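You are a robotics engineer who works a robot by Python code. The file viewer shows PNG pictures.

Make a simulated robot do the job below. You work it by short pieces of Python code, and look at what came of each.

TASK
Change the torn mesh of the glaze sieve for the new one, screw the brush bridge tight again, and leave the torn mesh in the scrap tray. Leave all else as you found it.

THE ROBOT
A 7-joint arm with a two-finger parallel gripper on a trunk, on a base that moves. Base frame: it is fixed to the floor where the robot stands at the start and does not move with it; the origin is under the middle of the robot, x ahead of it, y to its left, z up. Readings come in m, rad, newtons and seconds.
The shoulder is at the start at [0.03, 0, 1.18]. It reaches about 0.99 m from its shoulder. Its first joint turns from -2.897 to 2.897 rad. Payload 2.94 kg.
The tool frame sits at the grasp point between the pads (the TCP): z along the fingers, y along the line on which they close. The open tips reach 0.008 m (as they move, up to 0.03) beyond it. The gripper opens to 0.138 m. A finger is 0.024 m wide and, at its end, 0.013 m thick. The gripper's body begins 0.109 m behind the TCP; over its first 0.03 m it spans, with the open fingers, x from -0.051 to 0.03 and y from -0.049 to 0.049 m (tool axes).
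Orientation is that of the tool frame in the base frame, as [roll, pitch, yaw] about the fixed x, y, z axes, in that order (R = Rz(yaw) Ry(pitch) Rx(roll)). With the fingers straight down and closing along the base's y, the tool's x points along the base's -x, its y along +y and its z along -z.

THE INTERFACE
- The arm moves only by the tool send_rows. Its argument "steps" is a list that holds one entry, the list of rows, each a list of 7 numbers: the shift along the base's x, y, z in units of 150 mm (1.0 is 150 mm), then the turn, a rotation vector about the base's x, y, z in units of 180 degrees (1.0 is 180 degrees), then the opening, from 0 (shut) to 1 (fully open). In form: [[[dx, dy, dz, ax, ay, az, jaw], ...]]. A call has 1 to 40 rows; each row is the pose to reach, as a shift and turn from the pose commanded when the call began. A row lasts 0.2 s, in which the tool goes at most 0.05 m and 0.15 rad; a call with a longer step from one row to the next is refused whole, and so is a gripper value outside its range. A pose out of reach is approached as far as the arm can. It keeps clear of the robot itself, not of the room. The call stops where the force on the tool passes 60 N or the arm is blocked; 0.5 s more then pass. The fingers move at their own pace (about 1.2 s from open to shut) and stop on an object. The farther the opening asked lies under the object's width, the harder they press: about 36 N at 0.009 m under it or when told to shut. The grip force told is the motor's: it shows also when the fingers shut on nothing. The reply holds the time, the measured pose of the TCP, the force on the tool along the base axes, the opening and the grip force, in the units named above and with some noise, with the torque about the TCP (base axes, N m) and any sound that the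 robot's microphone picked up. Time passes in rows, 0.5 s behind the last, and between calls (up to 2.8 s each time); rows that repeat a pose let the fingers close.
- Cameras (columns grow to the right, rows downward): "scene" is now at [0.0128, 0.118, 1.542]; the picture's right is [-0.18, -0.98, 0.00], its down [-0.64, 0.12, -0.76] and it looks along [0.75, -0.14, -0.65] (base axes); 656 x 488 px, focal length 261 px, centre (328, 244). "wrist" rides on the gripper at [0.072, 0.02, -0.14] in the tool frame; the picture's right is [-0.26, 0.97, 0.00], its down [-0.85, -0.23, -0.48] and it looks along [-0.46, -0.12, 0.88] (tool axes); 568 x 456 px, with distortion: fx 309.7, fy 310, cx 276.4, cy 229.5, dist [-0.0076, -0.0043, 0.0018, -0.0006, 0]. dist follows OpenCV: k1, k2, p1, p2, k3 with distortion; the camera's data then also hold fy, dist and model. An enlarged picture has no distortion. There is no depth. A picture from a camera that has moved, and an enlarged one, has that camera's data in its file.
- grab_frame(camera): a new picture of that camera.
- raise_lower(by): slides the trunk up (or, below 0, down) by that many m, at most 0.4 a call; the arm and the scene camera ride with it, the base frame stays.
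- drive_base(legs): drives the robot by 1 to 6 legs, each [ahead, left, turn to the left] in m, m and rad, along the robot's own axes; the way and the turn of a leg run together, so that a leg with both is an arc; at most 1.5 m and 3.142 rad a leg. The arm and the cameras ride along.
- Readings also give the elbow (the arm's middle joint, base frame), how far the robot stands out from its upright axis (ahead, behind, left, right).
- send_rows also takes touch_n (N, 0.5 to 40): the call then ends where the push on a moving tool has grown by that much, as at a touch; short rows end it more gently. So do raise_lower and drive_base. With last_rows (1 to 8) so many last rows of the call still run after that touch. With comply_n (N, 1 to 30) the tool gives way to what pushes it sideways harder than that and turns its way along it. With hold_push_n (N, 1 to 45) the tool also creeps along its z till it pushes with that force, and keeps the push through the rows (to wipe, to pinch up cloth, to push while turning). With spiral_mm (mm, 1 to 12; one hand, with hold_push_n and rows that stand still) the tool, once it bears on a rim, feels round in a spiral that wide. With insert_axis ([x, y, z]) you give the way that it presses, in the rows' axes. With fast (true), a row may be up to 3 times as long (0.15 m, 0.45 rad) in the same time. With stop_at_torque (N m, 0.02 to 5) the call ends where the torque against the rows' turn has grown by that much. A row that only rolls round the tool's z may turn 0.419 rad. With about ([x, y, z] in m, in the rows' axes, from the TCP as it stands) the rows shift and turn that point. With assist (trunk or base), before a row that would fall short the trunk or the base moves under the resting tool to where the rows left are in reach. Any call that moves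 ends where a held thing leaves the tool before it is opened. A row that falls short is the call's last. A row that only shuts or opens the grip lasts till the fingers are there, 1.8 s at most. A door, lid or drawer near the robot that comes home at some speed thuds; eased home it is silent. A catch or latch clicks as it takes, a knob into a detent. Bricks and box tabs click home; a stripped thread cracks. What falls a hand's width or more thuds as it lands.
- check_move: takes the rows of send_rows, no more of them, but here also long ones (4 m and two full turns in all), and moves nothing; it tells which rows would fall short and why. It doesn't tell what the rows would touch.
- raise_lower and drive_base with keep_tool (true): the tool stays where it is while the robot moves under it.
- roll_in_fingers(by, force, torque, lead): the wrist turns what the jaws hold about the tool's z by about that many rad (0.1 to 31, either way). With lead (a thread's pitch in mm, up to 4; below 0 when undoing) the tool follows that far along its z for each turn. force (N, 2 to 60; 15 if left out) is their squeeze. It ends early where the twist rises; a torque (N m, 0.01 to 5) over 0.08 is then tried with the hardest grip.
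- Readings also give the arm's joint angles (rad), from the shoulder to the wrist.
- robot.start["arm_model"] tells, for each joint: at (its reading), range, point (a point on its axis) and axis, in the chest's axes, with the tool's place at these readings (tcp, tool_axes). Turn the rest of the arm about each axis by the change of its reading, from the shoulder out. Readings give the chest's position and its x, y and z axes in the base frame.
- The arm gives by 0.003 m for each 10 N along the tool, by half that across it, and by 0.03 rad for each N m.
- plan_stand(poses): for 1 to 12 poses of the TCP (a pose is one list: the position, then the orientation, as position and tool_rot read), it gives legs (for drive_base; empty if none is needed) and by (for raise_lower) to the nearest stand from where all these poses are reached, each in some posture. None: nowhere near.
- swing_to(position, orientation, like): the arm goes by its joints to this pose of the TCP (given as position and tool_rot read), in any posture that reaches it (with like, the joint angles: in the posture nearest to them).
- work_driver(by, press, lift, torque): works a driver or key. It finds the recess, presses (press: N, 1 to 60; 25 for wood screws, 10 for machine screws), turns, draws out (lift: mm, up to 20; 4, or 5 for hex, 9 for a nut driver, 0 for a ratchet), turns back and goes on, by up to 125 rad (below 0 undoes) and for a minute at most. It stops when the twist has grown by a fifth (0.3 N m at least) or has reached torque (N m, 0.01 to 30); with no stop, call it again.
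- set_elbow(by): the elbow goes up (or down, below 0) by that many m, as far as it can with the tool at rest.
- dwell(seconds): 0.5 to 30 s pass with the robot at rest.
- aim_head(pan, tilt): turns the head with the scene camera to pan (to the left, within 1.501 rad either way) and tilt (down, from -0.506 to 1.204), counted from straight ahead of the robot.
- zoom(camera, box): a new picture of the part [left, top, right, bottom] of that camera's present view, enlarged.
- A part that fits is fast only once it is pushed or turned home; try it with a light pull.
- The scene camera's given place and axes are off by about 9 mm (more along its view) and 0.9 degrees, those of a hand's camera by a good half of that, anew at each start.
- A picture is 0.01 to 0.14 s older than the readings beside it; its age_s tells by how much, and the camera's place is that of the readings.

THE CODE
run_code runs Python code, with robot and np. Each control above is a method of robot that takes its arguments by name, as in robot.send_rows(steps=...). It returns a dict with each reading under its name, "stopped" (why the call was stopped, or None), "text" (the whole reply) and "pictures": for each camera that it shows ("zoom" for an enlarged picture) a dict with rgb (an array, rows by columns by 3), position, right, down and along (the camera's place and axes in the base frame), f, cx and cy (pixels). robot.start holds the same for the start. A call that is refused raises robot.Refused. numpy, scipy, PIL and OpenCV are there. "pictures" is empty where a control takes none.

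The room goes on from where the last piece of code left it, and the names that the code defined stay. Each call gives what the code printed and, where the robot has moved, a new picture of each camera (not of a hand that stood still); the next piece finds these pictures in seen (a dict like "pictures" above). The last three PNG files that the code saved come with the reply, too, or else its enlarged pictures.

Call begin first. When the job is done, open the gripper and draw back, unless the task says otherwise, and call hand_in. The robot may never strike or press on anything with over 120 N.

Request:
begin()

```text
The code runs in /workdir/runs/start0.
time: 0.0
position: [0.3374, -0.2177, 1.0807]
tool_rot: [-3.141, 0.0, -3.141]
force: [-0.5, 0.1, -1.1]
ft_torque: [-0.01, -0.01, -0.01]
width: 0.1379
grip_force: 0.0
joint angles: [0.396, 0.112, -0.232, 2.098, 0.031, 0.935, -0.648]
elbow: [0.0952, -0.033, 1.5316]
trunk travel left (down, up): [-0.4, 0.054]
robot x, y, heading: [-0.0005, 0.0021, -0.002]
stands out: [0.389, 0.283, 0.283, 0.31]
chest position: [0.0004, -0.0008, 1.1801]
chest axes: [[1.0, 0.0, 0.0], [0.0, 1.0, 0.0], [0.0, 0.0, 1.0]]
head pan, tilt: [-0.182, 0.707]
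at 0 s; pictures: scene, wrist
```

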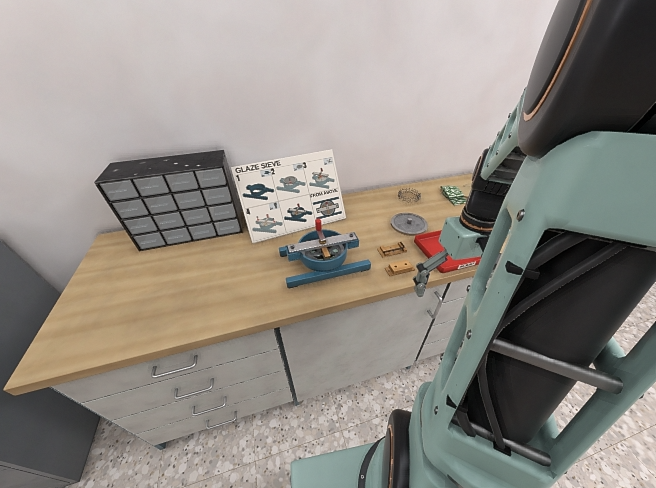

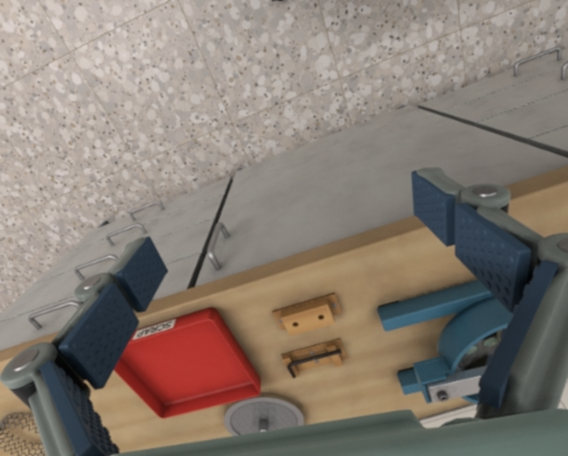

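```python
from PIL import Image
def save(p,name):
    Image.fromarray(p['rgb']).save(name)
r=robot.zoom(camera='scene',box=[225,140,355,250]); save(r['pictures']['zoom'],'a.png')
r=robot.zoom(camera='scene',box=[270,205,380,295]); save(r['pictures']['zoom'],'b.png')
r=robot.zoom(camera='scene',box=[365,175,485,285]); save(r['pictures']['zoom'],'c.png')
print(r['text'])
print(robot.start.keys()); print(robot.start['arm_model'])
print({k:v for k,v in r['pictures']['zoom'].items() if k!='rgb'}, r['pictures']['zoom']['rgb'].shape)
```

```text
4.44 times; it has an f, cx and cy of its own
dict_keys(['stopped', 'text', 'time', 'position', 'tool_rot', 'force', 'ft_torque', 'width', 'grip_force', 'joint angles', 'elbow', 'trunk travel left (down, up)', 'robot x, y, heading', 'stands out', 'chest position', 'chest axes', 'head pan, tilt', 'pictures', 'arm_model'])
{'at': [0.39706, 0.11257, -0.23248, 2.09736, 0.03211, 0.9348, -0.64717], 'range': [[-2.86234, 2.86234], [-1.46608, 2.05949], [-2.56563, 2.56563], [0.03491, 2.56563], [-2.86234, 2.86234], [-2.00713, 2.00713], [-3.00197, 3.00197]], 'point': [[0.03, 0.0, -0.14], [0.03, 0.0, 0.0], [0.0412, -0.0047, 0.1073], [0.0948, -0.0357, 0.354], [0.1835, -0.1014, 0.315], [0.3363, -0.2168, 0.1736], [0.3363, -0.2168, 0.1036]], 'axis': [[0.0, 0.0, -1.0], [0.3867, 0.9222, 0.0], [0.1036, -0.0434, 0.9937], [0.5873, 0.8089, -0.0259], [0.6419, -0.485, -0.5939], [0.6029, 0.7978, 0.0], [0.0001, -0.0001, -1.0]], 'slides': [False, False, False, False, False, False, False], 'tcp': [0.3363, -0.2168, -0.0984], 'tool_axes': [[-1.0, -0.0001, -0.0001], [-0.0001, 1.0, -0.0001], [0.0001, -0.0001, -1.0]]}
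{'position': array([0.0128, 0.118 , 1.542 ]), 'right': array([-0.1805, -0.9836,  0.    ]), 'down': array([-0.6389,  0.1173, -0.7603]), 'along': array([ 0.7478, -0.1373, -0.6495]), 'f': 1156.7, 'cx': -102.3, 'cy': 306.1, 'age_s': 0.044} (488, 656, 3)
at 0 s; pictures: a.png, b.png, c.png
```

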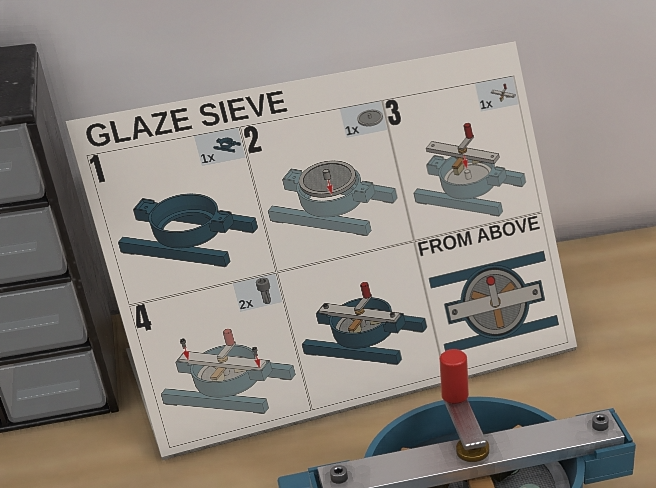

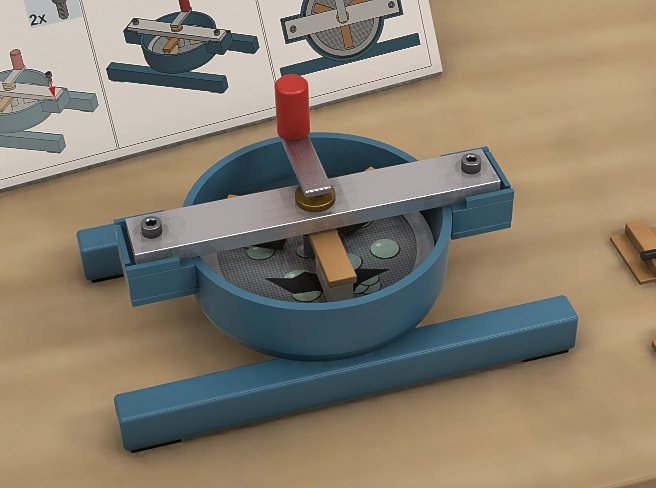

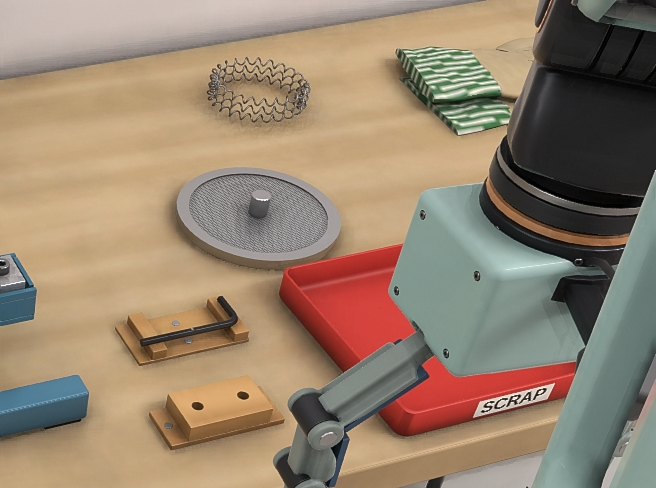

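```python
r=robot.zoom(camera='scene',box=[240,160,310,212]); save(r['pictures']['zoom'],'a.png')
r=robot.zoom(camera='scene',box=[285,150,350,225]); save(r['pictures']['zoom'],'b.png')
r=robot.zoom(camera='scene',box=[245,188,320,240]); save(r['pictures']['zoom'],'c.png')
```

```text
at 0 s; pictures: a.png, b.png, c.png
```

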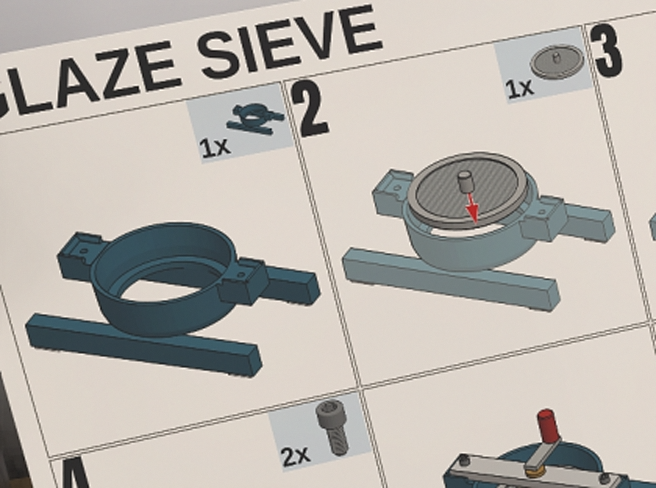

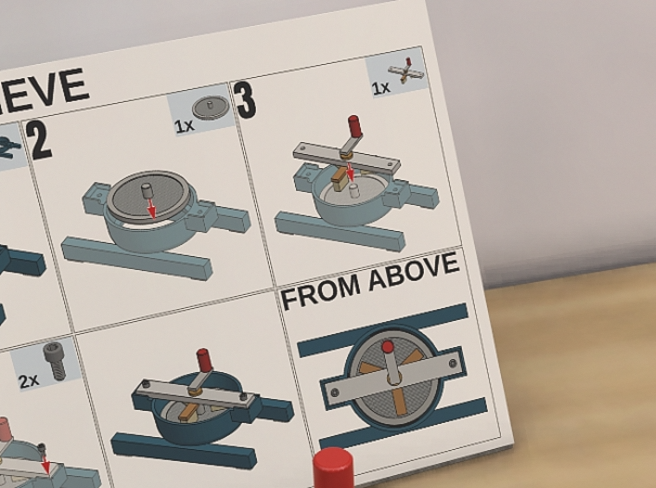

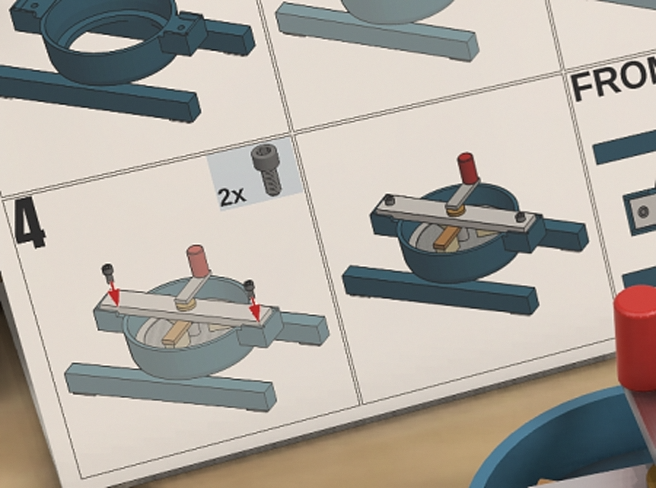

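```python
import cv2
from scipy.spatial.transform import Rotation as Rot
np.set_printoptions(precision=4,suppress=True,linewidth=150)
def ray(p,u,v):
    if 'dist' in p and p['dist'] is not None:
        K=np.array([[p['f'],0,p['cx']],[0,p.get('fy',p['f']),p['cy']],[0,0,1.]])
        x,y=cv2.undistortPoints(np.array([[[u,v]]],float),K,np.array(p['dist'],float)).ravel()
    else:
        x=(u-p['cx'])/p['f']; y=(v-p['cy'])/p['f']
    d=np.array(p['along'])+x*np.array(p['right'])+y*np.array(p['down'])
    return np.array(p['position'],float),d/np.linalg.norm(d)
def onz(p,u,v,z):
    o,d=ray(p,u,v); return o+d*(z-o[2])/d[2]
def tri(obs):
    A=np.zeros((3,3));b=np.zeros(3);rs=[]
    for p,u,v in obs:
        o,d=ray(p,u,v);M=np.eye(3)-np.outer(d,d);A+=M;b+=M@o;rs.append((o,M))
    X=np.linalg.solve(A,b)
    return X,[round(float(np.linalg.norm(M@(X-o))),4) for o,M in rs]
def proj(p,X):
    d=np.array(X)-p['position']
    x=d@p['right']/(d@p['along']);y=d@p['down']/(d@p['along'])
    if 'dist' in p and p['dist'] is not None:
        k1,k2,p1,p2,k3=p['dist'];r2=x*x+y*y;s=1+k1*r2+k2*r2*r2+k3*r2**3
        x,y=x*s+2*p1*x*y+p2*(r2+2*x*x),y*s+p1*(r2+2*y*y)+2*p2*x*y
    return np.array([p['cx']+p['f']*x,p['cy']+p.get('fy',p['f'])*y])
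pc=robot.zoom(camera='scene',box=[365,175,485,285])['pictures']['zoom']
pb=robot.zoom(camera='scene',box=[270,205,380,295])['pictures']['zoom']
pw=robot.start['pictures']['wrist']
print({k:v for k,v in pw.items() if k!='rgb'})
print(tri([(pc,197,405),(pw,321,317)]))
print(tri([(pc,243,395),(pw,296,324)]))
print(tri([(pc,260,196),(pw,264,423)]))
print(tri([(pb,470,158),(pw,442,396)]))
```

```text
{'position': array([ 0.2625, -0.1963,  1.2215]), 'right': array([0.2626, 0.9649, 0.0012]), 'down': array([ 0.8482, -0.2314,  0.4765]), 'along': array([ 0.46  , -0.1241, -0.8792]), 'f': 309.7, 'cx': 276.4, 'cy': 229.5, 'fy': 310.0, 'dist': array([-0.0076, -0.0043,  0.0018, -0.0006,  0.    ]), 'model': 'radial', 'age_s': 0.041}
(array([ 0.58  , -0.2184,  0.9078]), [0.005, 0.005])
(array([ 0.5787, -0.2539,  0.913 ]), [0.0052, 0.0052])
(array([ 0.8467, -0.3845,  0.8879]), [0.0133, 0.0133])
(array([ 0.6967, -0.0884,  0.973 ]), [0.0061, 0.0061])
at 0 s; pictures: 008_zoom.png, 009_zoom.png
```

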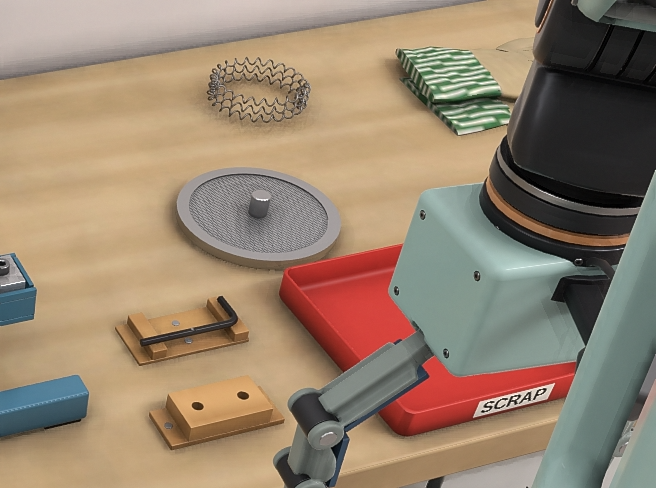

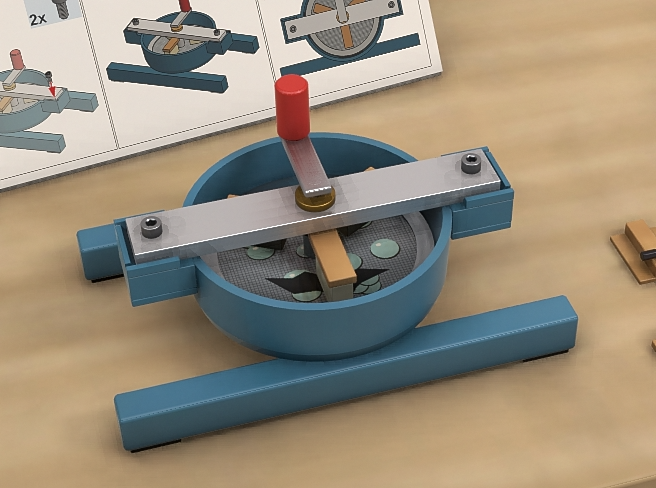

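```python
S={}
def upd(r):
    global S
    S=r; return r
def state():
    r=robot.dwell(seconds=0.5); return upd(r)
def Rof(rpy): return Rot.from_euler('xyz',rpy)
def cur(): return np.array(S['position'],float),Rof(S['tool_rot'])
RD=Rot.from_matrix(np.array([[-1,0,0],[0,1,0],[0,0,-1.]]))
def down(yaw_deg=0): return Rot.from_euler('z',yaw_deg,degrees=True)*RD
JAW=1.0
def brief(r):
    print('t',r['time'],'pos',r['position'],'rot',r['tool_rot'],'F',r['force'],'T',r['ft_torque'],'w',r['width'],'g',r['grip_force'],'stop',r['stopped'])
def mkrows(dp,rv,jaw,step=0.03,astep=0.12,hold=1):
    n=int(max(1,np.ceil(np.linalg.norm(dp)/step),np.ceil(np.linalg.norm(rv)/astep)))
    rows=[list(np.array(dp)*(i/n)/0.15)+list(np.array(rv)*(i/n)/np.pi)+[jaw] for i in range(1,n+1)]
    rows+= [rows[-1]]*hold
    return [[float(x) for x in r] for r in rows]
def rel(dp=(0,0,0),rv=(0,0,0),jaw=None,step=0.03,astep=0.12,hold=1,quiet=False,**kw):
    global JAW
    if jaw is not None: JAW=jaw
    rows=mkrows(np.array(dp,float),np.array(rv,float),JAW,step,astep,hold)
    assert len(rows)<=40,len(rows)
    r=upd(robot.send_rows(steps=[rows],**kw))
    if not quiet: brief(r)
    return r
def goto(p,R=None,**kw):
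    p0,R0=cur()
    rv=(R*R0.inv()).as_rotvec() if R is not None else np.zeros(3)
    return rel(np.array(p,float)-p0,rv,**kw)
def chk(p,R=None):
    p0,R0=cur()
    rv=(R*R0.inv()).as_rotvec() if R is not None else np.zeros(3)
    rows=mkrows(np.array(p,float)-p0,rv,JAW,0.05,0.15,0)
    return robot.check_move(steps=[rows])['text']
r=state(); print(r['text'])
print(chk([0.55,-0.2,1.12],down(0)))
r=goto([0.55,-0.2,1.12],down(0)); print(r['text'])
```

```text
time: 0.5
position: [0.3374, -0.2177, 1.0807]
tool_rot: [-3.141, 0.0, -3.141]
force: [0.8, -0.7, 1.2]
mean force: [-0.04, -0.02, -0.13]
ft_torque: [0.02, 0.0, 0.0]
width: 0.1379
grip_force: 0.1
joint angles: [0.396, 0.112, -0.232, 2.098, 0.031, 0.935, -0.648]
elbow: [0.0952, -0.033, 1.5316]
trunk travel left (down, up): [-0.4, 0.054]
robot x, y, heading: [-0.0005, 0.0021, -0.002]
stands out: [0.389, 0.283, 0.283, 0.31]
chest position: [0.0004, -0.0008, 1.1801]
chest axes: [[1.0, 0.0, 0.0], [0.0, 1.0, 0.0], [0.0, 0.0, 1.0]]
head pan, tilt: [-0.182, 0.707]
every row is in reach
t 2.7 pos [0.5476, -0.1986, 1.1215] rot [-3.141, -0.002, -3.141] F [-0.9, 0.0, 1.5] T [0.02, -0.03, -0.02] w 0.1379 g 0.1 stop None
time: 2.7
position: [0.5476, -0.1986, 1.1215]
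tool_rot: [-3.141, -0.002, -3.141]
force: [-0.9, 0.0, 1.5]
ft_torque: [0.02, -0.03, -0.02]
width: 0.1379
grip_force: 0.1
joint angles: [0.271, 0.538, -0.145, 1.361, 0.077, 1.25, -0.419]
elbow: [0.2366, -0.0639, 1.472]
joints allow a turn about the tool's z of: [4.014, -2.793]
trunk travel left (down, up): [-0.4, 0.054]
robot x, y, heading: [-0.0005, 0.0021, -0.002]
stands out: [0.599, 0.283, 0.283, 0.292]
chest position: [0.0001, -0.0008, 1.1801]
chest axes: [[1.0, 0.0, 0.0003], [0.0, 1.0, 0.0], [-0.0003, 0.0, 1.0]]
head pan, tilt: [-0.182, 0.707]
at 3 s; pictures: scene, wrist
```

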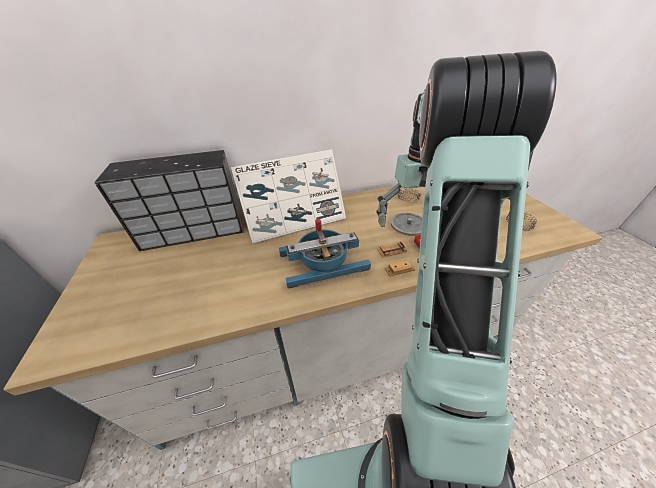

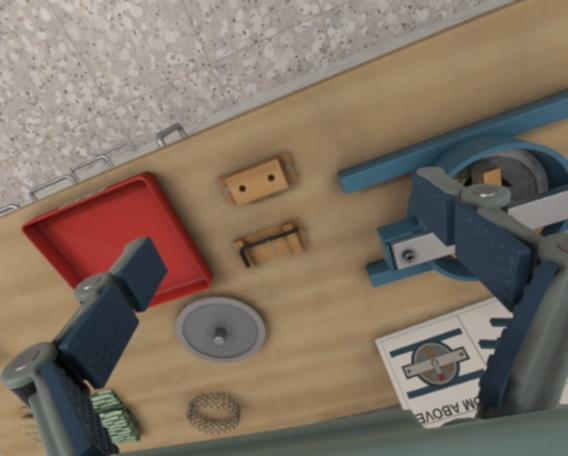

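```python
pw2=seen['wrist']; ps=seen['scene']
print(tri([(pw2,271,177),(pw,321,317)]))
print(tri([(pw2,242,188),(pw,296,324)]))
print(tri([(pw2,219,338),(pw,264,423)]))
print(tri([(pw2,408,256),(pw,442,396)]))
for uv in [(10,390),(270,325),(410,290),(598,238)]:
    print(uv,onz(ps,*uv,0.90))
for uv in [(200,135),(510,3)]:
    print(uv,onz(pw2,*uv,0.90))
z1=robot.zoom(camera='wrist',box=[200,140,340,280])['pictures']['zoom']
z2=robot.zoom(camera='wrist',box=[160,275,290,380])['pictures']['zoom']
print(z1['rgb'].shape)
```

```text
(array([ 0.5955, -0.219 ,  0.8851]), [0.0001, 0.0001])
(array([ 0.6   , -0.2582,  0.8846]), [0.0006, 0.0006])
(array([ 0.8643, -0.3875,  0.8653]), [0.0028, 0.0028])
(array([ 0.7015, -0.0844,  0.9634]), [0.0001, 0.0001])
(10, 390) [0.377  0.7916 0.9   ]
(270, 325) [0.44   0.2035 0.9   ]
(410, 290) [ 0.4865 -0.2311  0.9   ]
(598, 238) [ 0.5976 -1.0594  0.9   ]
(200, 135) [ 0.5216 -0.2819  0.9   ]
(510, 3) [0.4816 0.0514 0.9   ]
(453, 568, 3)
at 3 s; pictures: 014_zoom.png, 015_zoom.png
```

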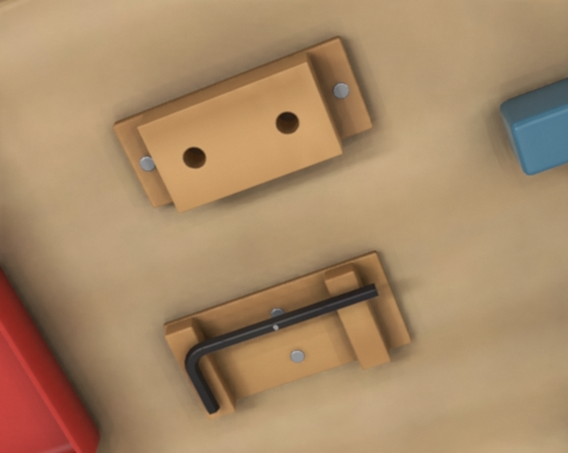

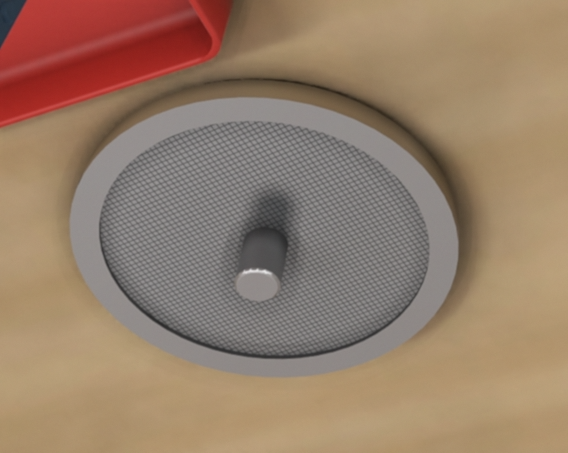

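```python
r=upd(robot.drive_base(legs=[[0.0,-0.15,0.0],[0.0,0.0,0.12],[0.15,0,0]],keep_tool=True)); print(r['text'])
r=upd(robot.aim_head(pan=-0.1,tilt=0.85))
```

```text
time: 10.8
position: [0.5482, -0.2001, 1.122]
tool_rot: [3.137, 0.003, 3.138]
force: [-0.7, 0.3, 0.3]
ft_torque: [-0.01, 0.0, -0.01]
width: 0.1379
grip_force: 0.0
joint angles: [0.143, 0.059, -0.171, 2.032, 0.016, 1.051, -0.199]
elbow: [0.2333, -0.1364, 1.5385]
trunk travel left (down, up): [-0.4, 0.054]
robot x, y, heading: [0.1493, -0.1338, 0.118]
stands out: [0.441, 0.283, 0.283, 0.283]
chest position: [0.148, -0.1338, 1.1794]
chest axes: [[0.9932, 0.1168, 0.0003], [-0.1168, 0.9932, 0.0], [-0.0003, 0.0, 1.0]]
head pan, tilt: [-0.182, 0.707]
at 12 s; pictures: scene, wrist
```

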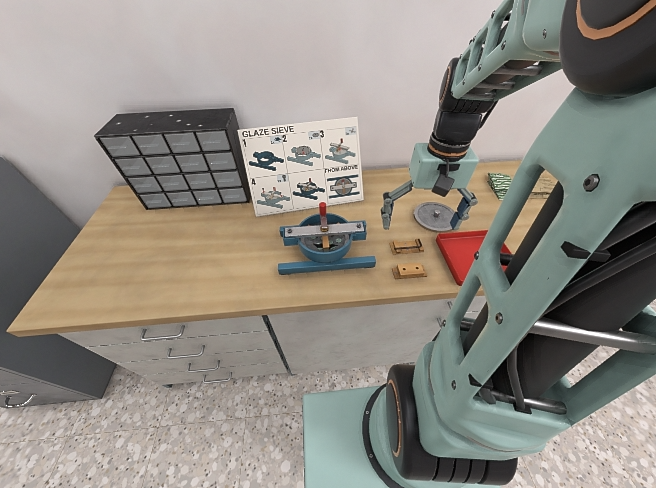

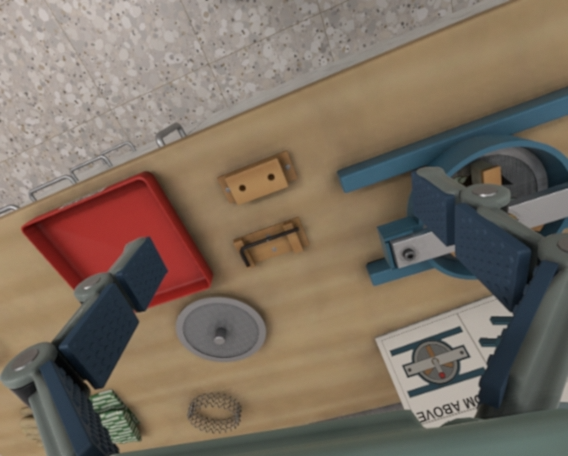

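```python
def zoom_at(X,half=40,cam='wrist',base=None):
    p=base if base is not None else robot.grab_frame(camera=cam)['pictures'][cam]
    u,v=proj(p,X); H,W=p['rgb'].shape[:2]
    hv=half*H/W
    u=min(max(u,half),W-half); v=min(max(v,hv),H-hv)
    return robot.zoom(camera=cam,box=[int(u-half),int(v-hv),int(u+half),int(v+hv)])['pictures']['zoom']
CAL=[]
def shot(Xs,half=60):
    r=state(); p=robot.grab_frame(camera='wrist')['pictures']['wrist']
    zs=[zoom_at(X,half,base=p) for X in Xs]
    CAL.append(dict(pos=np.array(r['position']),rot=np.array(r['tool_rot']),p=p,z=zs))
    return zs
BLK=np.array([0.598,-0.239,0.885]); KEY=np.array([0.69,-0.23,0.885])
goto([0.62,-0.24,1.0],down(7))
shot([BLK,KEY],80)
goto([0.63,-0.25,1.0],down(67))
shot([BLK,KEY],80)
goto([0.65,-0.25,1.0],down(127))
shot([BLK,KEY],80)
for i,c in enumerate(CAL):
    Image.fromarray(np.hstack([z['rgb'][:450] for z in c['z']])).save(f'c{i}.png')
print(S['text'])
```

```text
t 13.4 pos [0.6204, -0.239, 1.0007] rot [3.14, 0.002, -3.021] F [0.6, 0.6, -0.6] T [-0.02, 0.0, 0.04] w 0.1379 g 0.2 stop None
t 16.1 pos [0.6297, -0.2518, 0.9983] rot [-3.139, 0.001, -1.965] F [0.4, 0.7, -0.6] T [0.02, -0.01, -0.01] w 0.1379 g 0.0 stop None
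t 18.7 pos [0.6492, -0.2497, 0.9996] rot [3.14, -0.005, -0.922] F [-1.1, 0.3, 0.2] T [0.03, 0.01, 0.01] w 0.1379 g 0.1 stop None
time: 19.2
position: [0.6495, -0.2493, 0.9999]
tool_rot: [3.141, -0.003, -0.927]
force: [-0.4, 0.1, 0.2]
mean force: [0.51, 0.11, -0.07]
ft_torque: [0.02, -0.04, 0.02]
width: 0.1379
grip_force: 0.0
joint angles: [0.614, 0.517, 0.318, 1.801, -0.211, 0.852, -2.293]
elbow: [0.3641, -0.2178, 1.4777]
trunk travel left (down, up): [-0.4, 0.054]
robot x, y, heading: [0.1494, -0.1338, 0.118]
stands out: [0.568, 0.283, 0.283, 0.283]
chest position: [0.1483, -0.1338, 1.1794]
chest axes: [[0.9932, 0.1168, 0.0], [-0.1168, 0.9932, 0.0], [0.0, 0.0, 1.0]]
head pan, tilt: [-0.099, 0.852]
at 19 s; pictures: scene, wrist, c0.png, c1.png, c2.png
```

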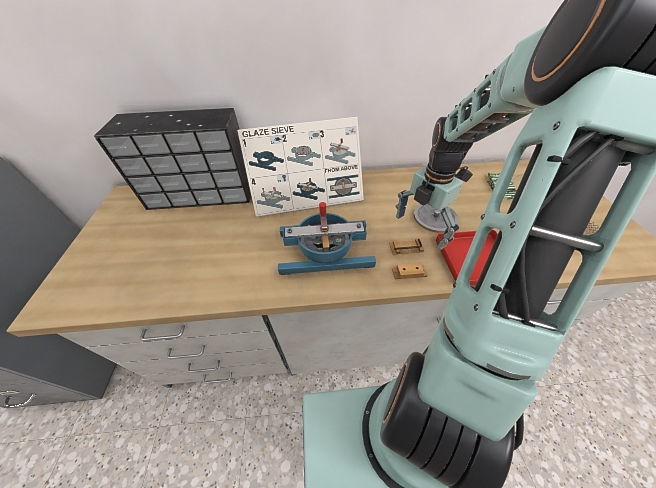

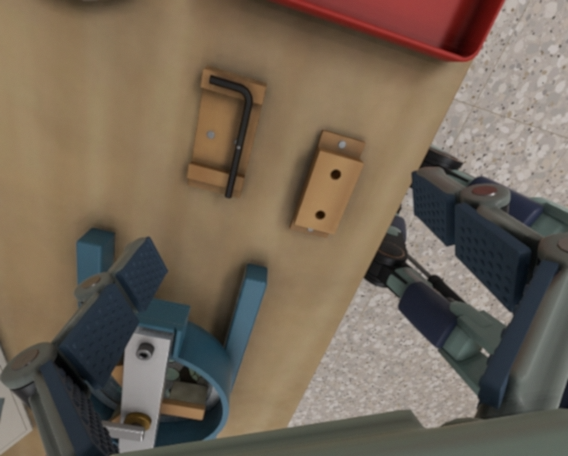

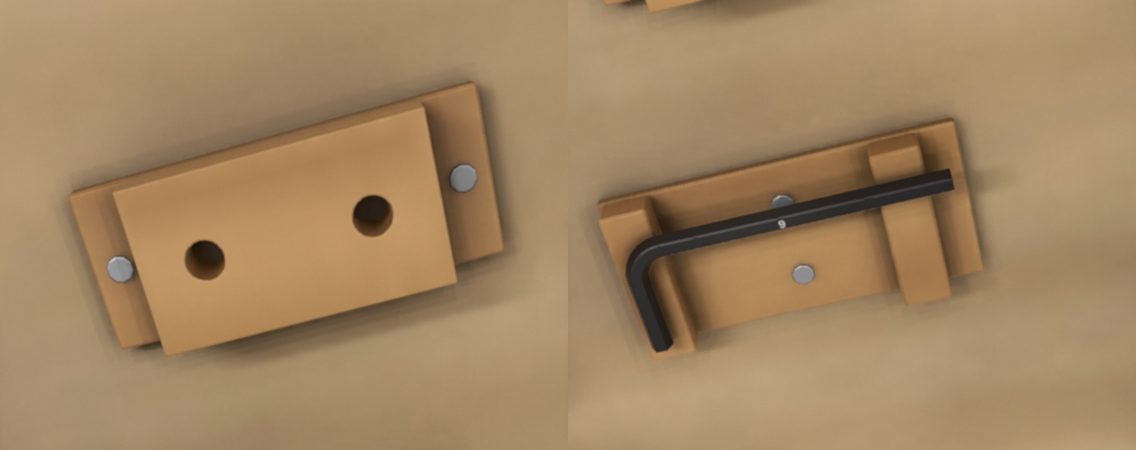

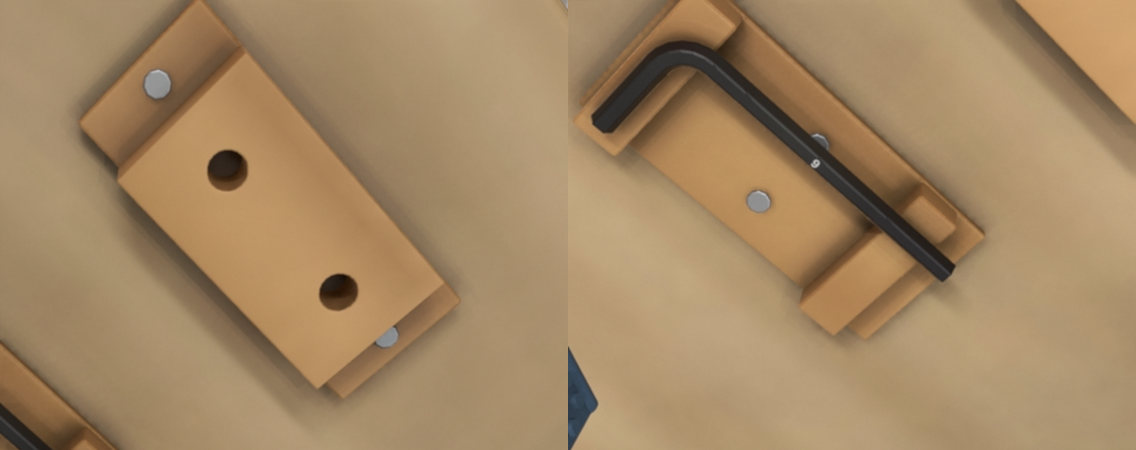

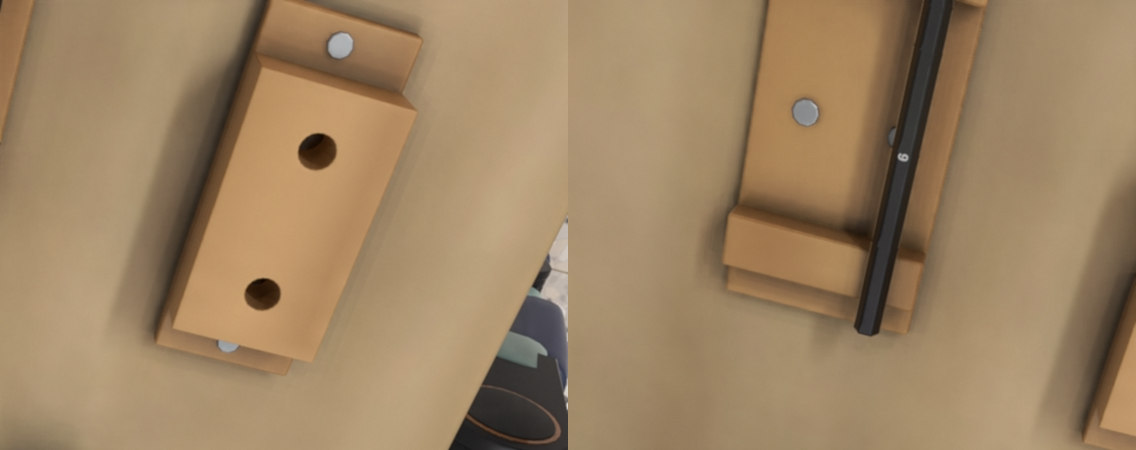

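```python
KEY=np.array([0.675,-0.23,0.885])
goto([0.64,-0.24,1.0],down(-53))
shot([BLK,KEY],80)
goto([0.64,-0.24,0.99],down(-113))
shot([BLK,KEY],80)
goto([0.63,-0.24,0.94],down(-23))
shot([BLK,KEY],100)
for i,c in enumerate(CAL[3:]):
    Image.fromarray(np.hstack([z['rgb'][:450] for z in c['z']])).save(f'c{i}.png')
```

```text
t 25.0 pos [0.6404, -0.2398, 1.0012] rot [-3.14, -0.003, 2.215] F [-1.1, 0.6, -0.6] T [0.02, 0.02, 0.0] w 0.1379 g 0.1 stop None
t 27.9 pos [0.6402, -0.2404, 0.9879] rot [3.14, 0.001, 1.169] F [-0.6, -0.5, 0.1] T [0.02, -0.03, 0.0] w 0.1379 g 0.1 stop None
t 31.6 pos [0.6298, -0.2397, 0.9409] rot [-3.14, 0.003, 2.738] F [-0.1, -0.2, -0.2] T [0.02, 0.04, -0.01] w 0.1379 g 0.1 stop None
at 32 s; pictures: scene, wrist, c0.png, c1.png, c2.png
```

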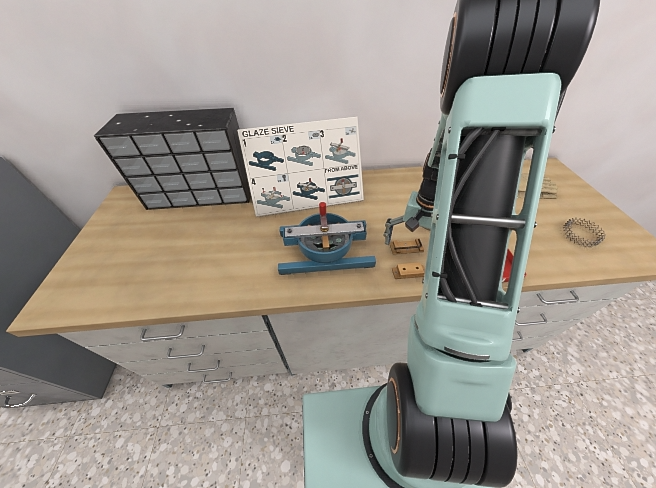

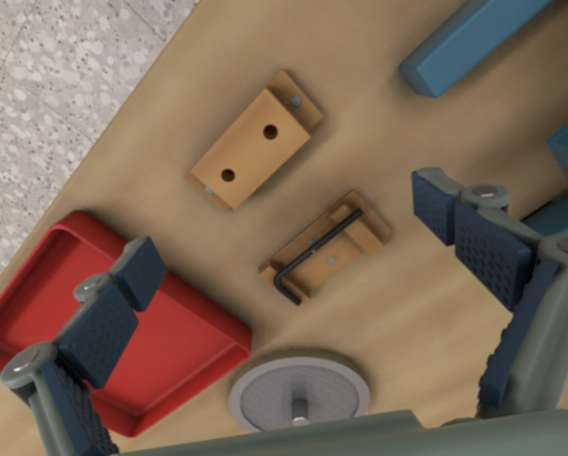

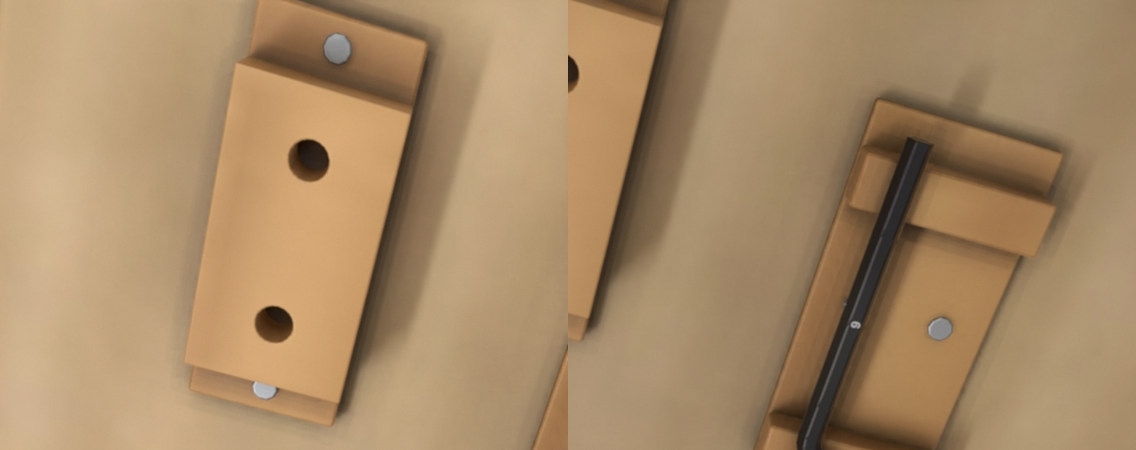

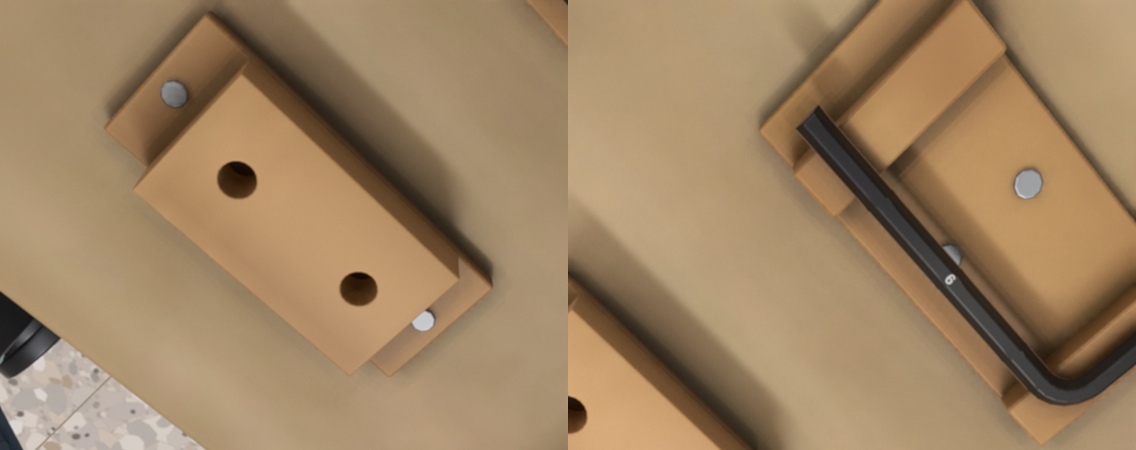

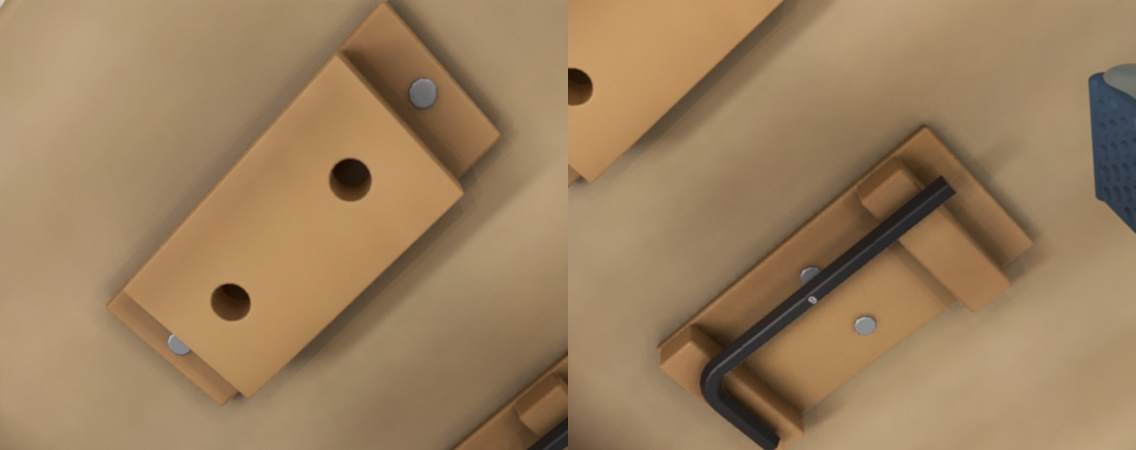

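```python
from scipy.optimize import least_squares
OBS=[]
def add(i,j,**kw):
    for k,(u,v) in kw.items(): OBS.append((CAL[i]['z'][j],k,u,v))
add(0,0,HL=(372,216),HR=(205,260),NL=(463,178),NR=(120,269)); add(0,1,K6=(214,224),KN=(235,273))
add(1,0,HR=(227,170),HL=(338,292),NR=(157,84)); add(1,1,K6=(247,163),KN=(190,201))
add(2,0,HR=(317,151),HL=(262,294),NR=(340,45)); add(2,1,K6=(335,157),KN=(237,112))
add(3,0,HL=(309,160),HR=(274,324),NL=(337,48)); add(3,1,K6=(287,325),KN=(372,328))
add(4,0,HL=(237,180),HR=(358,289),NL=(174,94),NR=(423,320)); add(4,1,K6=(382,279),KN=(460,183))
add(5,0,HL=(350,179),HR=(230,302),NL=(423,93)); add(5,1,K6=(244,300),KN=(297,325))
def corr(p,c=None):
    if c is None: c=CW
    M=np.array([p['right'],p['down'],p['along']],float).T
    U,_,Vt=np.linalg.svd(M);M=U@Vt
    q=dict(p); q['position']=np.array(p['position'])+M@c[:3]
    M2=M@Rot.from_rotvec(c[3:6]).as_matrix()
    q['right'],q['down'],q['along']=M2.T
    return q
def fitcal(OBS,c0=np.zeros(6)):
    names=sorted({o[1] for o in OBS})
    X0=[tri([(p,u,v) for p,k,u,v in OBS if k==n])[0] for n in names]
    def res(x):
        out=[]
        for p,k,u,v in OBS:
            X=x[6+3*names.index(k):9+3*names.index(k)]
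            q=corr(p,x[:6]); out+=list((proj(q,X)-[u,v])/p['f']*np.linalg.norm(X-q['position'])/0.0004)
        out+=list(x[:3]/0.005)+list(x[3:6]/0.008)
        return np.array(out)
    s=least_squares(res,np.r_[c0,np.concatenate(X0)],x_scale=0.001)
    cov=np.linalg.inv(s.jac.T@s.jac)
    print('cal',s.x[:6],'sd',np.sqrt(np.diag(cov))[:6],'rms mm',0.4*np.sqrt(np.mean(s.fun[:-6]**2)))
    P={n:s.x[6+3*i:9+3*i] for i,n in enumerate(names)}
    for i,n in enumerate(names): print(n,P[n],np.sqrt(np.diag(cov))[6+3*i:9+3*i])
    return s.x[:6],P,s
CW,P,s=fitcal(OBS)
print((s.fun[:-6]*0.4).reshape(-1,2).round(2).tolist())
for c in CAL:
    R=Rof(c['rot']);print(R.inv().apply(c['p']['position']-c['pos']),R.inv().apply(c['z'][0]['position']-c['pos']),R.inv().apply(c['p']['along']))
```

```text
cal [-0.0008 -0.0026 -0.0034 -0.0064 -0.0047  0.0161] sd [0.0009 0.0026 0.0044 0.0032 0.0038 0.0058] rms mm 0.25297452429286865
HL [ 0.5966 -0.2199  0.8841] [0.0004 0.0004 0.0053]
HR [ 0.6002 -0.26    0.884 ] [0.0003 0.0003 0.0053]
K6 [ 0.6862 -0.252   0.8826] [0.0004 0.0004 0.0052]
KN [ 0.7128 -0.2498  0.8669] [0.0006 0.0005 0.0053]
NL [ 0.5945 -0.1968  0.8693] [0.0005 0.0005 0.0053]
NR [ 0.6024 -0.2831  0.8686] [0.0004 0.0004 0.0053]
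[[-0.27, 0.3], [-0.51, 0.32], [-0.43, 0.31], [-0.36, 0.25], [-0.63, 0.25], [-0.47, 0.43], [0.16, -0.15], [0.1, -0.23], [0.11, -0.11], [0.24, -0.15], [0.29, -0.25], [0.1, 0.21], [0.15, 0.11], [-0.05, 0.12], [-0.0, 0.21], [0.0, 0.19], [0.29, -0.35], [0.28, -0.29], [0.33, -0.34], [0.52, -0.32], [0.43, -0.23], [-0.1, 0.03], [0.04, -0.02], [-0.23, 0.16], [-0.18, -0.26], [0.12, 0.23], [0.13, 0.16], [-0.03, 0.09], [0.06, -0.09], [-0.15, -0.14], [0.05, -0.2], [-0.02, -0.25]]
[ 0.0725  0.0194 -0.1394] [ 0.0725  0.0194 -0.1394] [-0.4597 -0.1253  0.8792]
[ 0.0728  0.0195 -0.1415] [ 0.0728  0.0195 -0.1415] [-0.4589 -0.1239  0.8798]
[ 0.073   0.02   -0.1409] [ 0.073   0.02   -0.1409] [-0.4578 -0.1266  0.8801]
[ 0.0719  0.0182 -0.14  ] [ 0.0719  0.0182 -0.14  ] [-0.4588 -0.1229  0.8799]
[ 0.0711  0.0186 -0.1417] [ 0.0711  0.0186 -0.1417] [-0.4589 -0.1238  0.8798]
[ 0.0714  0.0192 -0.1408] [ 0.0714  0.0192 -0.1408] [-0.4579 -0.1267  0.8799]
at 32 s; pictures: none, as the robot has not moved
```

```python
def Rax(axis,deg): return Rot.from_rotvec(np.array(axis,float)/np.linalg.norm(axis)*np.radians(deg))
goto([0.63,-0.24,1.0],down(5),jaw=0.0,hold=5)
pf=robot.zoom(camera='wrist',box=[180,130,400,330])['pictures']['zoom']; save(pf,'f.png')
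rel(jaw=1.0,hold=1)
KEY=np.array([0.69,-0.25,0.88])
goto([0.62,-0.26,0.99],Rax([1,0,0],35)*down(5)); shot([BLK,KEY],80)
goto([0.62,-0.22,1.0],Rax([0,1,0],-30)*down(5)); shot([BLK,KEY],80)
for i,c in enumerate(CAL[6:]):
    Image.fromarray(np.hstack([z['rgb'][:450] for z in c['z']])).save(f'c{i}.png')
print(S['text'])
```

```text
t 34.2 pos [0.6298, -0.2403, 1.0009] rot [3.137, -0.006, -3.05] F [0.3, -0.1, 0.0] T [0.01, 0.01, -0.02] w 0.0001 g 28.4 stop None
t 36.0 pos [0.6298, -0.2403, 1.0009] rot [3.137, -0.006, -3.05] F [-0.1, 0.0, 0.8] T [0.0, 0.0, 0.0] w 0.1383 g 0.1 stop None
t 37.9 pos [0.6212, -0.2605, 0.9908] rot [2.535, 0.054, -3.074] F [-0.1, 0.7, 0.4] T [-0.01, 0.01, 0.03] w 0.1383 g 0.0 stop None
t 40.4 pos [0.6191, -0.2222, 0.9978] rot [-3.088, 0.517, -3.044] F [0.3, 0.3, -0.6] T [0.02, -0.02, 0.01] w 0.1383 g 0.1 stop None
time: 40.9
position: [0.6192, -0.2219, 0.9979]
tool_rot: [-3.089, 0.517, -3.041]
force: [1.3, 0.8, 0.7]
mean force: [0.32, -0.15, 0.31]
ft_torque: [-0.01, -0.01, -0.02]
width: 0.1383
grip_force: 0.1
joint angles: [0.848, 0.255, 0.478, 2.395, 0.955, 0.033, -1.33]
elbow: [0.2794, -0.1963, 1.52]
trunk travel left (down, up): [-0.4, 0.054]
robot x, y, heading: [0.1494, -0.1338, 0.118]
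stands out: [0.474, 0.283, 0.283, 0.283]
chest position: [0.1483, -0.1338, 1.179]
chest axes: [[0.9932, 0.1168, 0.0], [-0.1168, 0.9932, 0.0], [0.0, 0.0, 1.0]]
head pan, tilt: [-0.099, 0.852]
at 41 s; pictures: scene, wrist, f.png, c0.png, c1.png
```

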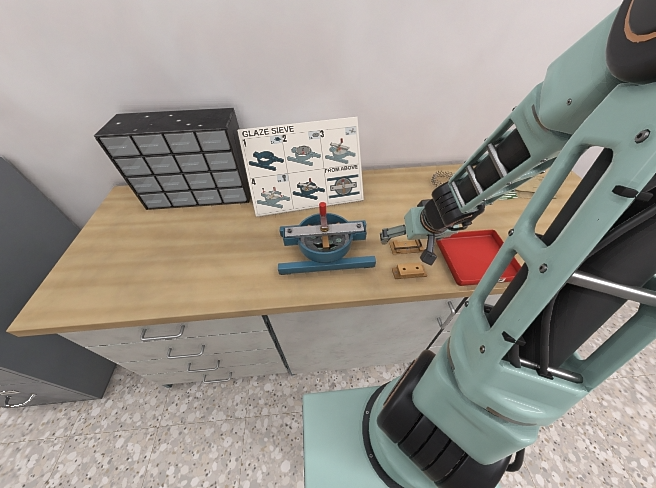

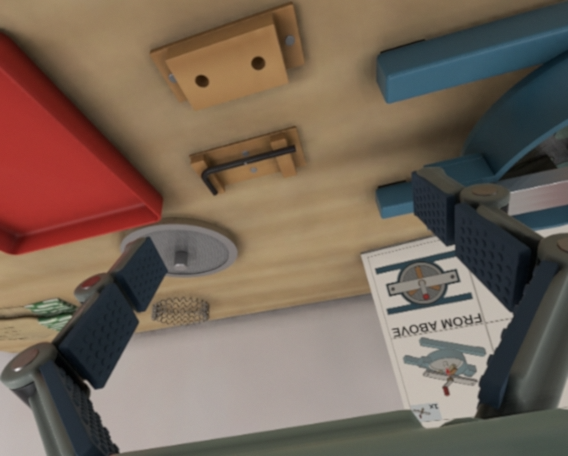

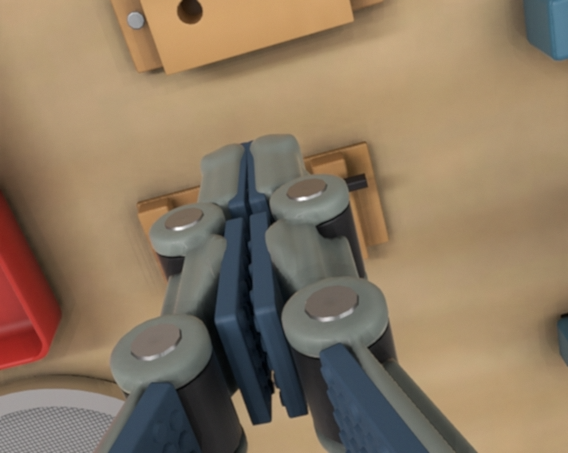

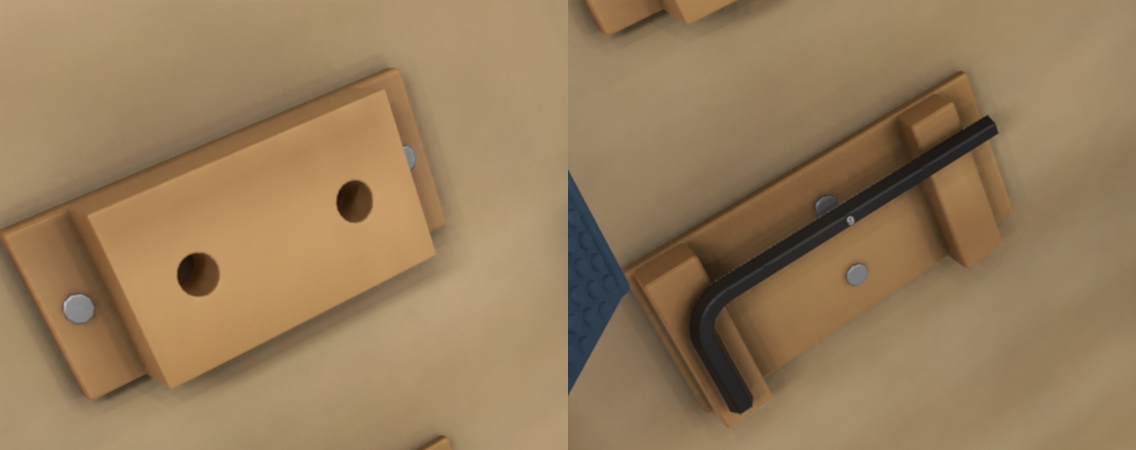

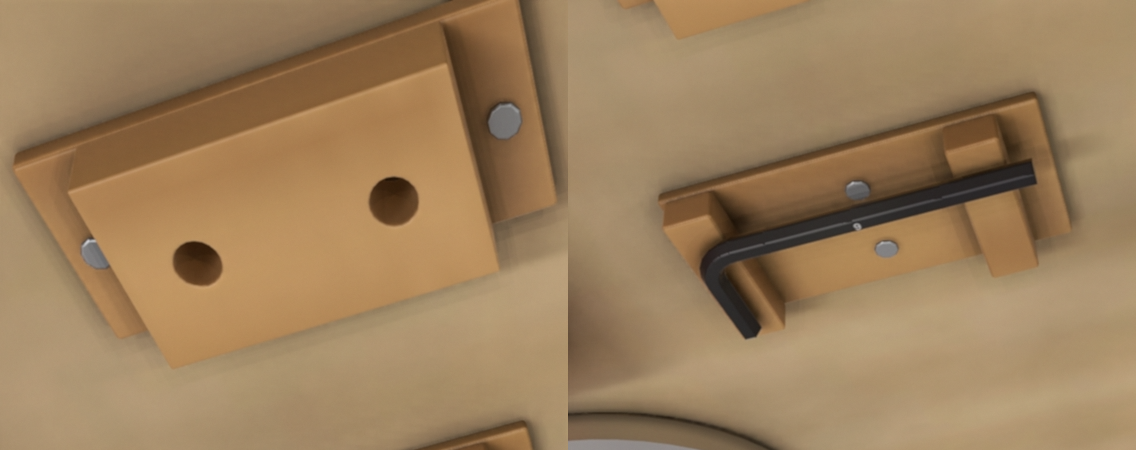

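```python
add(6,0,HL=(354,201),HR=(198,274),NR=(78,308)); add(6,1,K6=(282,220),KN=(288,274))
add(7,0,HL=(393,201),HR=(197,263),NL=(505,120)); add(7,1,K6=(289,226),KN=(318,248))
CW,P,s=fitcal(OBS)
def Z(i,j): return corr(CAL[i]['z'][j])
print('long tip',tri([(Z(0,1),384,180),(Z(1,1),382,274),(Z(2,1),299,331),(Z(3,1),353,143),(Z(4,1),240,118),(Z(5,1),380,185),(Z(6,1),425,125),(Z(7,1),466,172)]))
print('short tip',tri([(Z(0,1),96,347),(Z(1,1),34,125),(Z(6,1),173,407),(Z(7,1),185,333)]))
print('rest top corners')
print(tri([(Z(0,1),382,294),(Z(1,1),267,335),(Z(3,1),487,208),(Z(5,1),443,283),(Z(6,1),433,243)]))
print(tri([(Z(0,1),341,304),(Z(1,1),232,303),(Z(3,1),467,256),(Z(5,1),404,312),(Z(6,1),398,267)]))
print('plate corner',tri([(Z(0,1),385,119),(Z(1,1),416,236),(Z(3,1),309,99),(Z(5,1),356,126),(Z(6,1),395,72),(Z(7,1),466,93)]))
print('block corners',tri([(Z(0,0),424,107),(Z(3,0),236,64),(Z(5,0),338,55),(Z(6,0),386,91),(Z(7,0),447,63)]),tri([(Z(0,0),165,355),(Z(3,0),338,403),(Z(5,0),246,399),(Z(6,0),172,388),(Z(7,0),174,367)]))
# tool pose from the camera
CPOS=np.mean([Rof(c['rot']).inv().apply(c['p']['position']-c['pos']) for c in CAL],0)
CM=np.mean([Rof(c['rot']).inv().as_matrix()@np.array([c['p']['right'],c['p']['down'],c['p']['along']]).T for c in CAL],0)
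U,_,Vt=np.linalg.svd(CM);CM=U@Vt
print(CPOS,CM.T)
def toolpose(p):
    M=np.array([p['right'],p['down'],p['along']],float).T
    R=Rot.from_matrix(M@CM.T); return np.array(p['position'])-R.apply(CPOS),R
def intool(p):
    # camera (corrected) expressed in tool frame
    q=dict(p);q['position']=CPOS.copy();q['right'],q['down'],q['along']=CM.T
    return corr(q)
def onplane(p,u,v,p0,n):
    o,d=ray(p,u,v);n=np.array(n,float);return o+d*((np.array(p0)-o)@n)/(d@n)
q=intool(pf)
for uv in [(247,143),(248,208),(250,216)]: print(uv,onplane(q,*uv,[0.012,0,0],[1,0,0]))
q=intool(seen['wrist'])
for uv in [(412,173),(413,213),(450,246),(455,203),(148,237),(167,270),(144,311),(112,272)]: print(uv,onplane(q,*uv,[0,0.069*np.sign(uv[0]-280),0],[0,1,0]))
```

```text
cal [-0.0039 -0.0033 -0.0019 -0.0047  0.0127 -0.0176] sd [0.0007 0.0008 0.0011 0.0028 0.0026 0.0024] rms mm 0.36725141378173837
HL [ 0.5954 -0.2213  0.8809] [0.0003 0.0003 0.0007]
HR [ 0.6006 -0.2615  0.881 ] [0.0003 0.0002 0.0007]
K6 [ 0.6867 -0.2502  0.8795] [0.0003 0.0002 0.0007]
KN [ 0.7133 -0.247   0.8637] [0.0005 0.0002 0.0008]
NL [ 0.5923 -0.1982  0.8662] [0.0003 0.0004 0.0009]
NR [ 0.6037 -0.2845  0.8652] [0.0003 0.0003 0.0008]
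long tip (array([ 0.6801, -0.2029,  0.8774]), [0.0009, 0.0008, 0.0007, 0.0009, 0.0003, 0.0004, 0.0003, 0.0003])
short tip (array([ 0.7256, -0.2901,  0.8764]), [0.0008, 0.0003, 0.0008, 0.0007])
rest top corners
(array([ 0.7198, -0.2046,  0.8736]), [0.0007, 0.0006, 0.0006, 0.0002, 0.0006])
(array([ 0.7218, -0.2176,  0.8731]), [0.0015, 0.0006, 0.0004, 0.0005, 0.0002])
plate corner (array([ 0.6695, -0.2   ,  0.8616]), [0.0009, 0.001, 0.0008, 0.0005, 0.0002, 0.0008])
block corners (array([ 0.5737, -0.208 ,  0.8815]), [0.0007, 0.0011, 0.0004, 0.0004, 0.0006]) (array([ 0.6218, -0.2744,  0.8822]), [0.0003, 0.0006, 0.0007, 0.0004, 0.0009])
[ 0.0723  0.0195 -0.1406] [[-0.2618  0.9651  0.0004]
 [-0.8491 -0.2301 -0.4754]
 [-0.4588 -0.1248  0.8797]]
(247, 143) [ 0.012  -0.0006  0.0265]
(248, 208) [ 0.012  -0.0002 -0.01  ]
(250, 216) [ 0.012   0.0003 -0.0138]
(412, 173) [0.0152 0.069  0.0026]
(413, 213) [-0.0072  0.069   0.0035]
(450, 246) [-0.0033  0.069  -0.0351]
(455, 203) [ 0.0174  0.069  -0.038 ]
(148, 237) [ 0.0135 -0.069   0.0018]
(167, 270) [-0.01   -0.069   0.0036]
(144, 311) [-0.009  -0.069  -0.0304]
(112, 272) [ 0.0179 -0.069  -0.0349]
at 41 s; pictures: none, as the robot has not moved
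```

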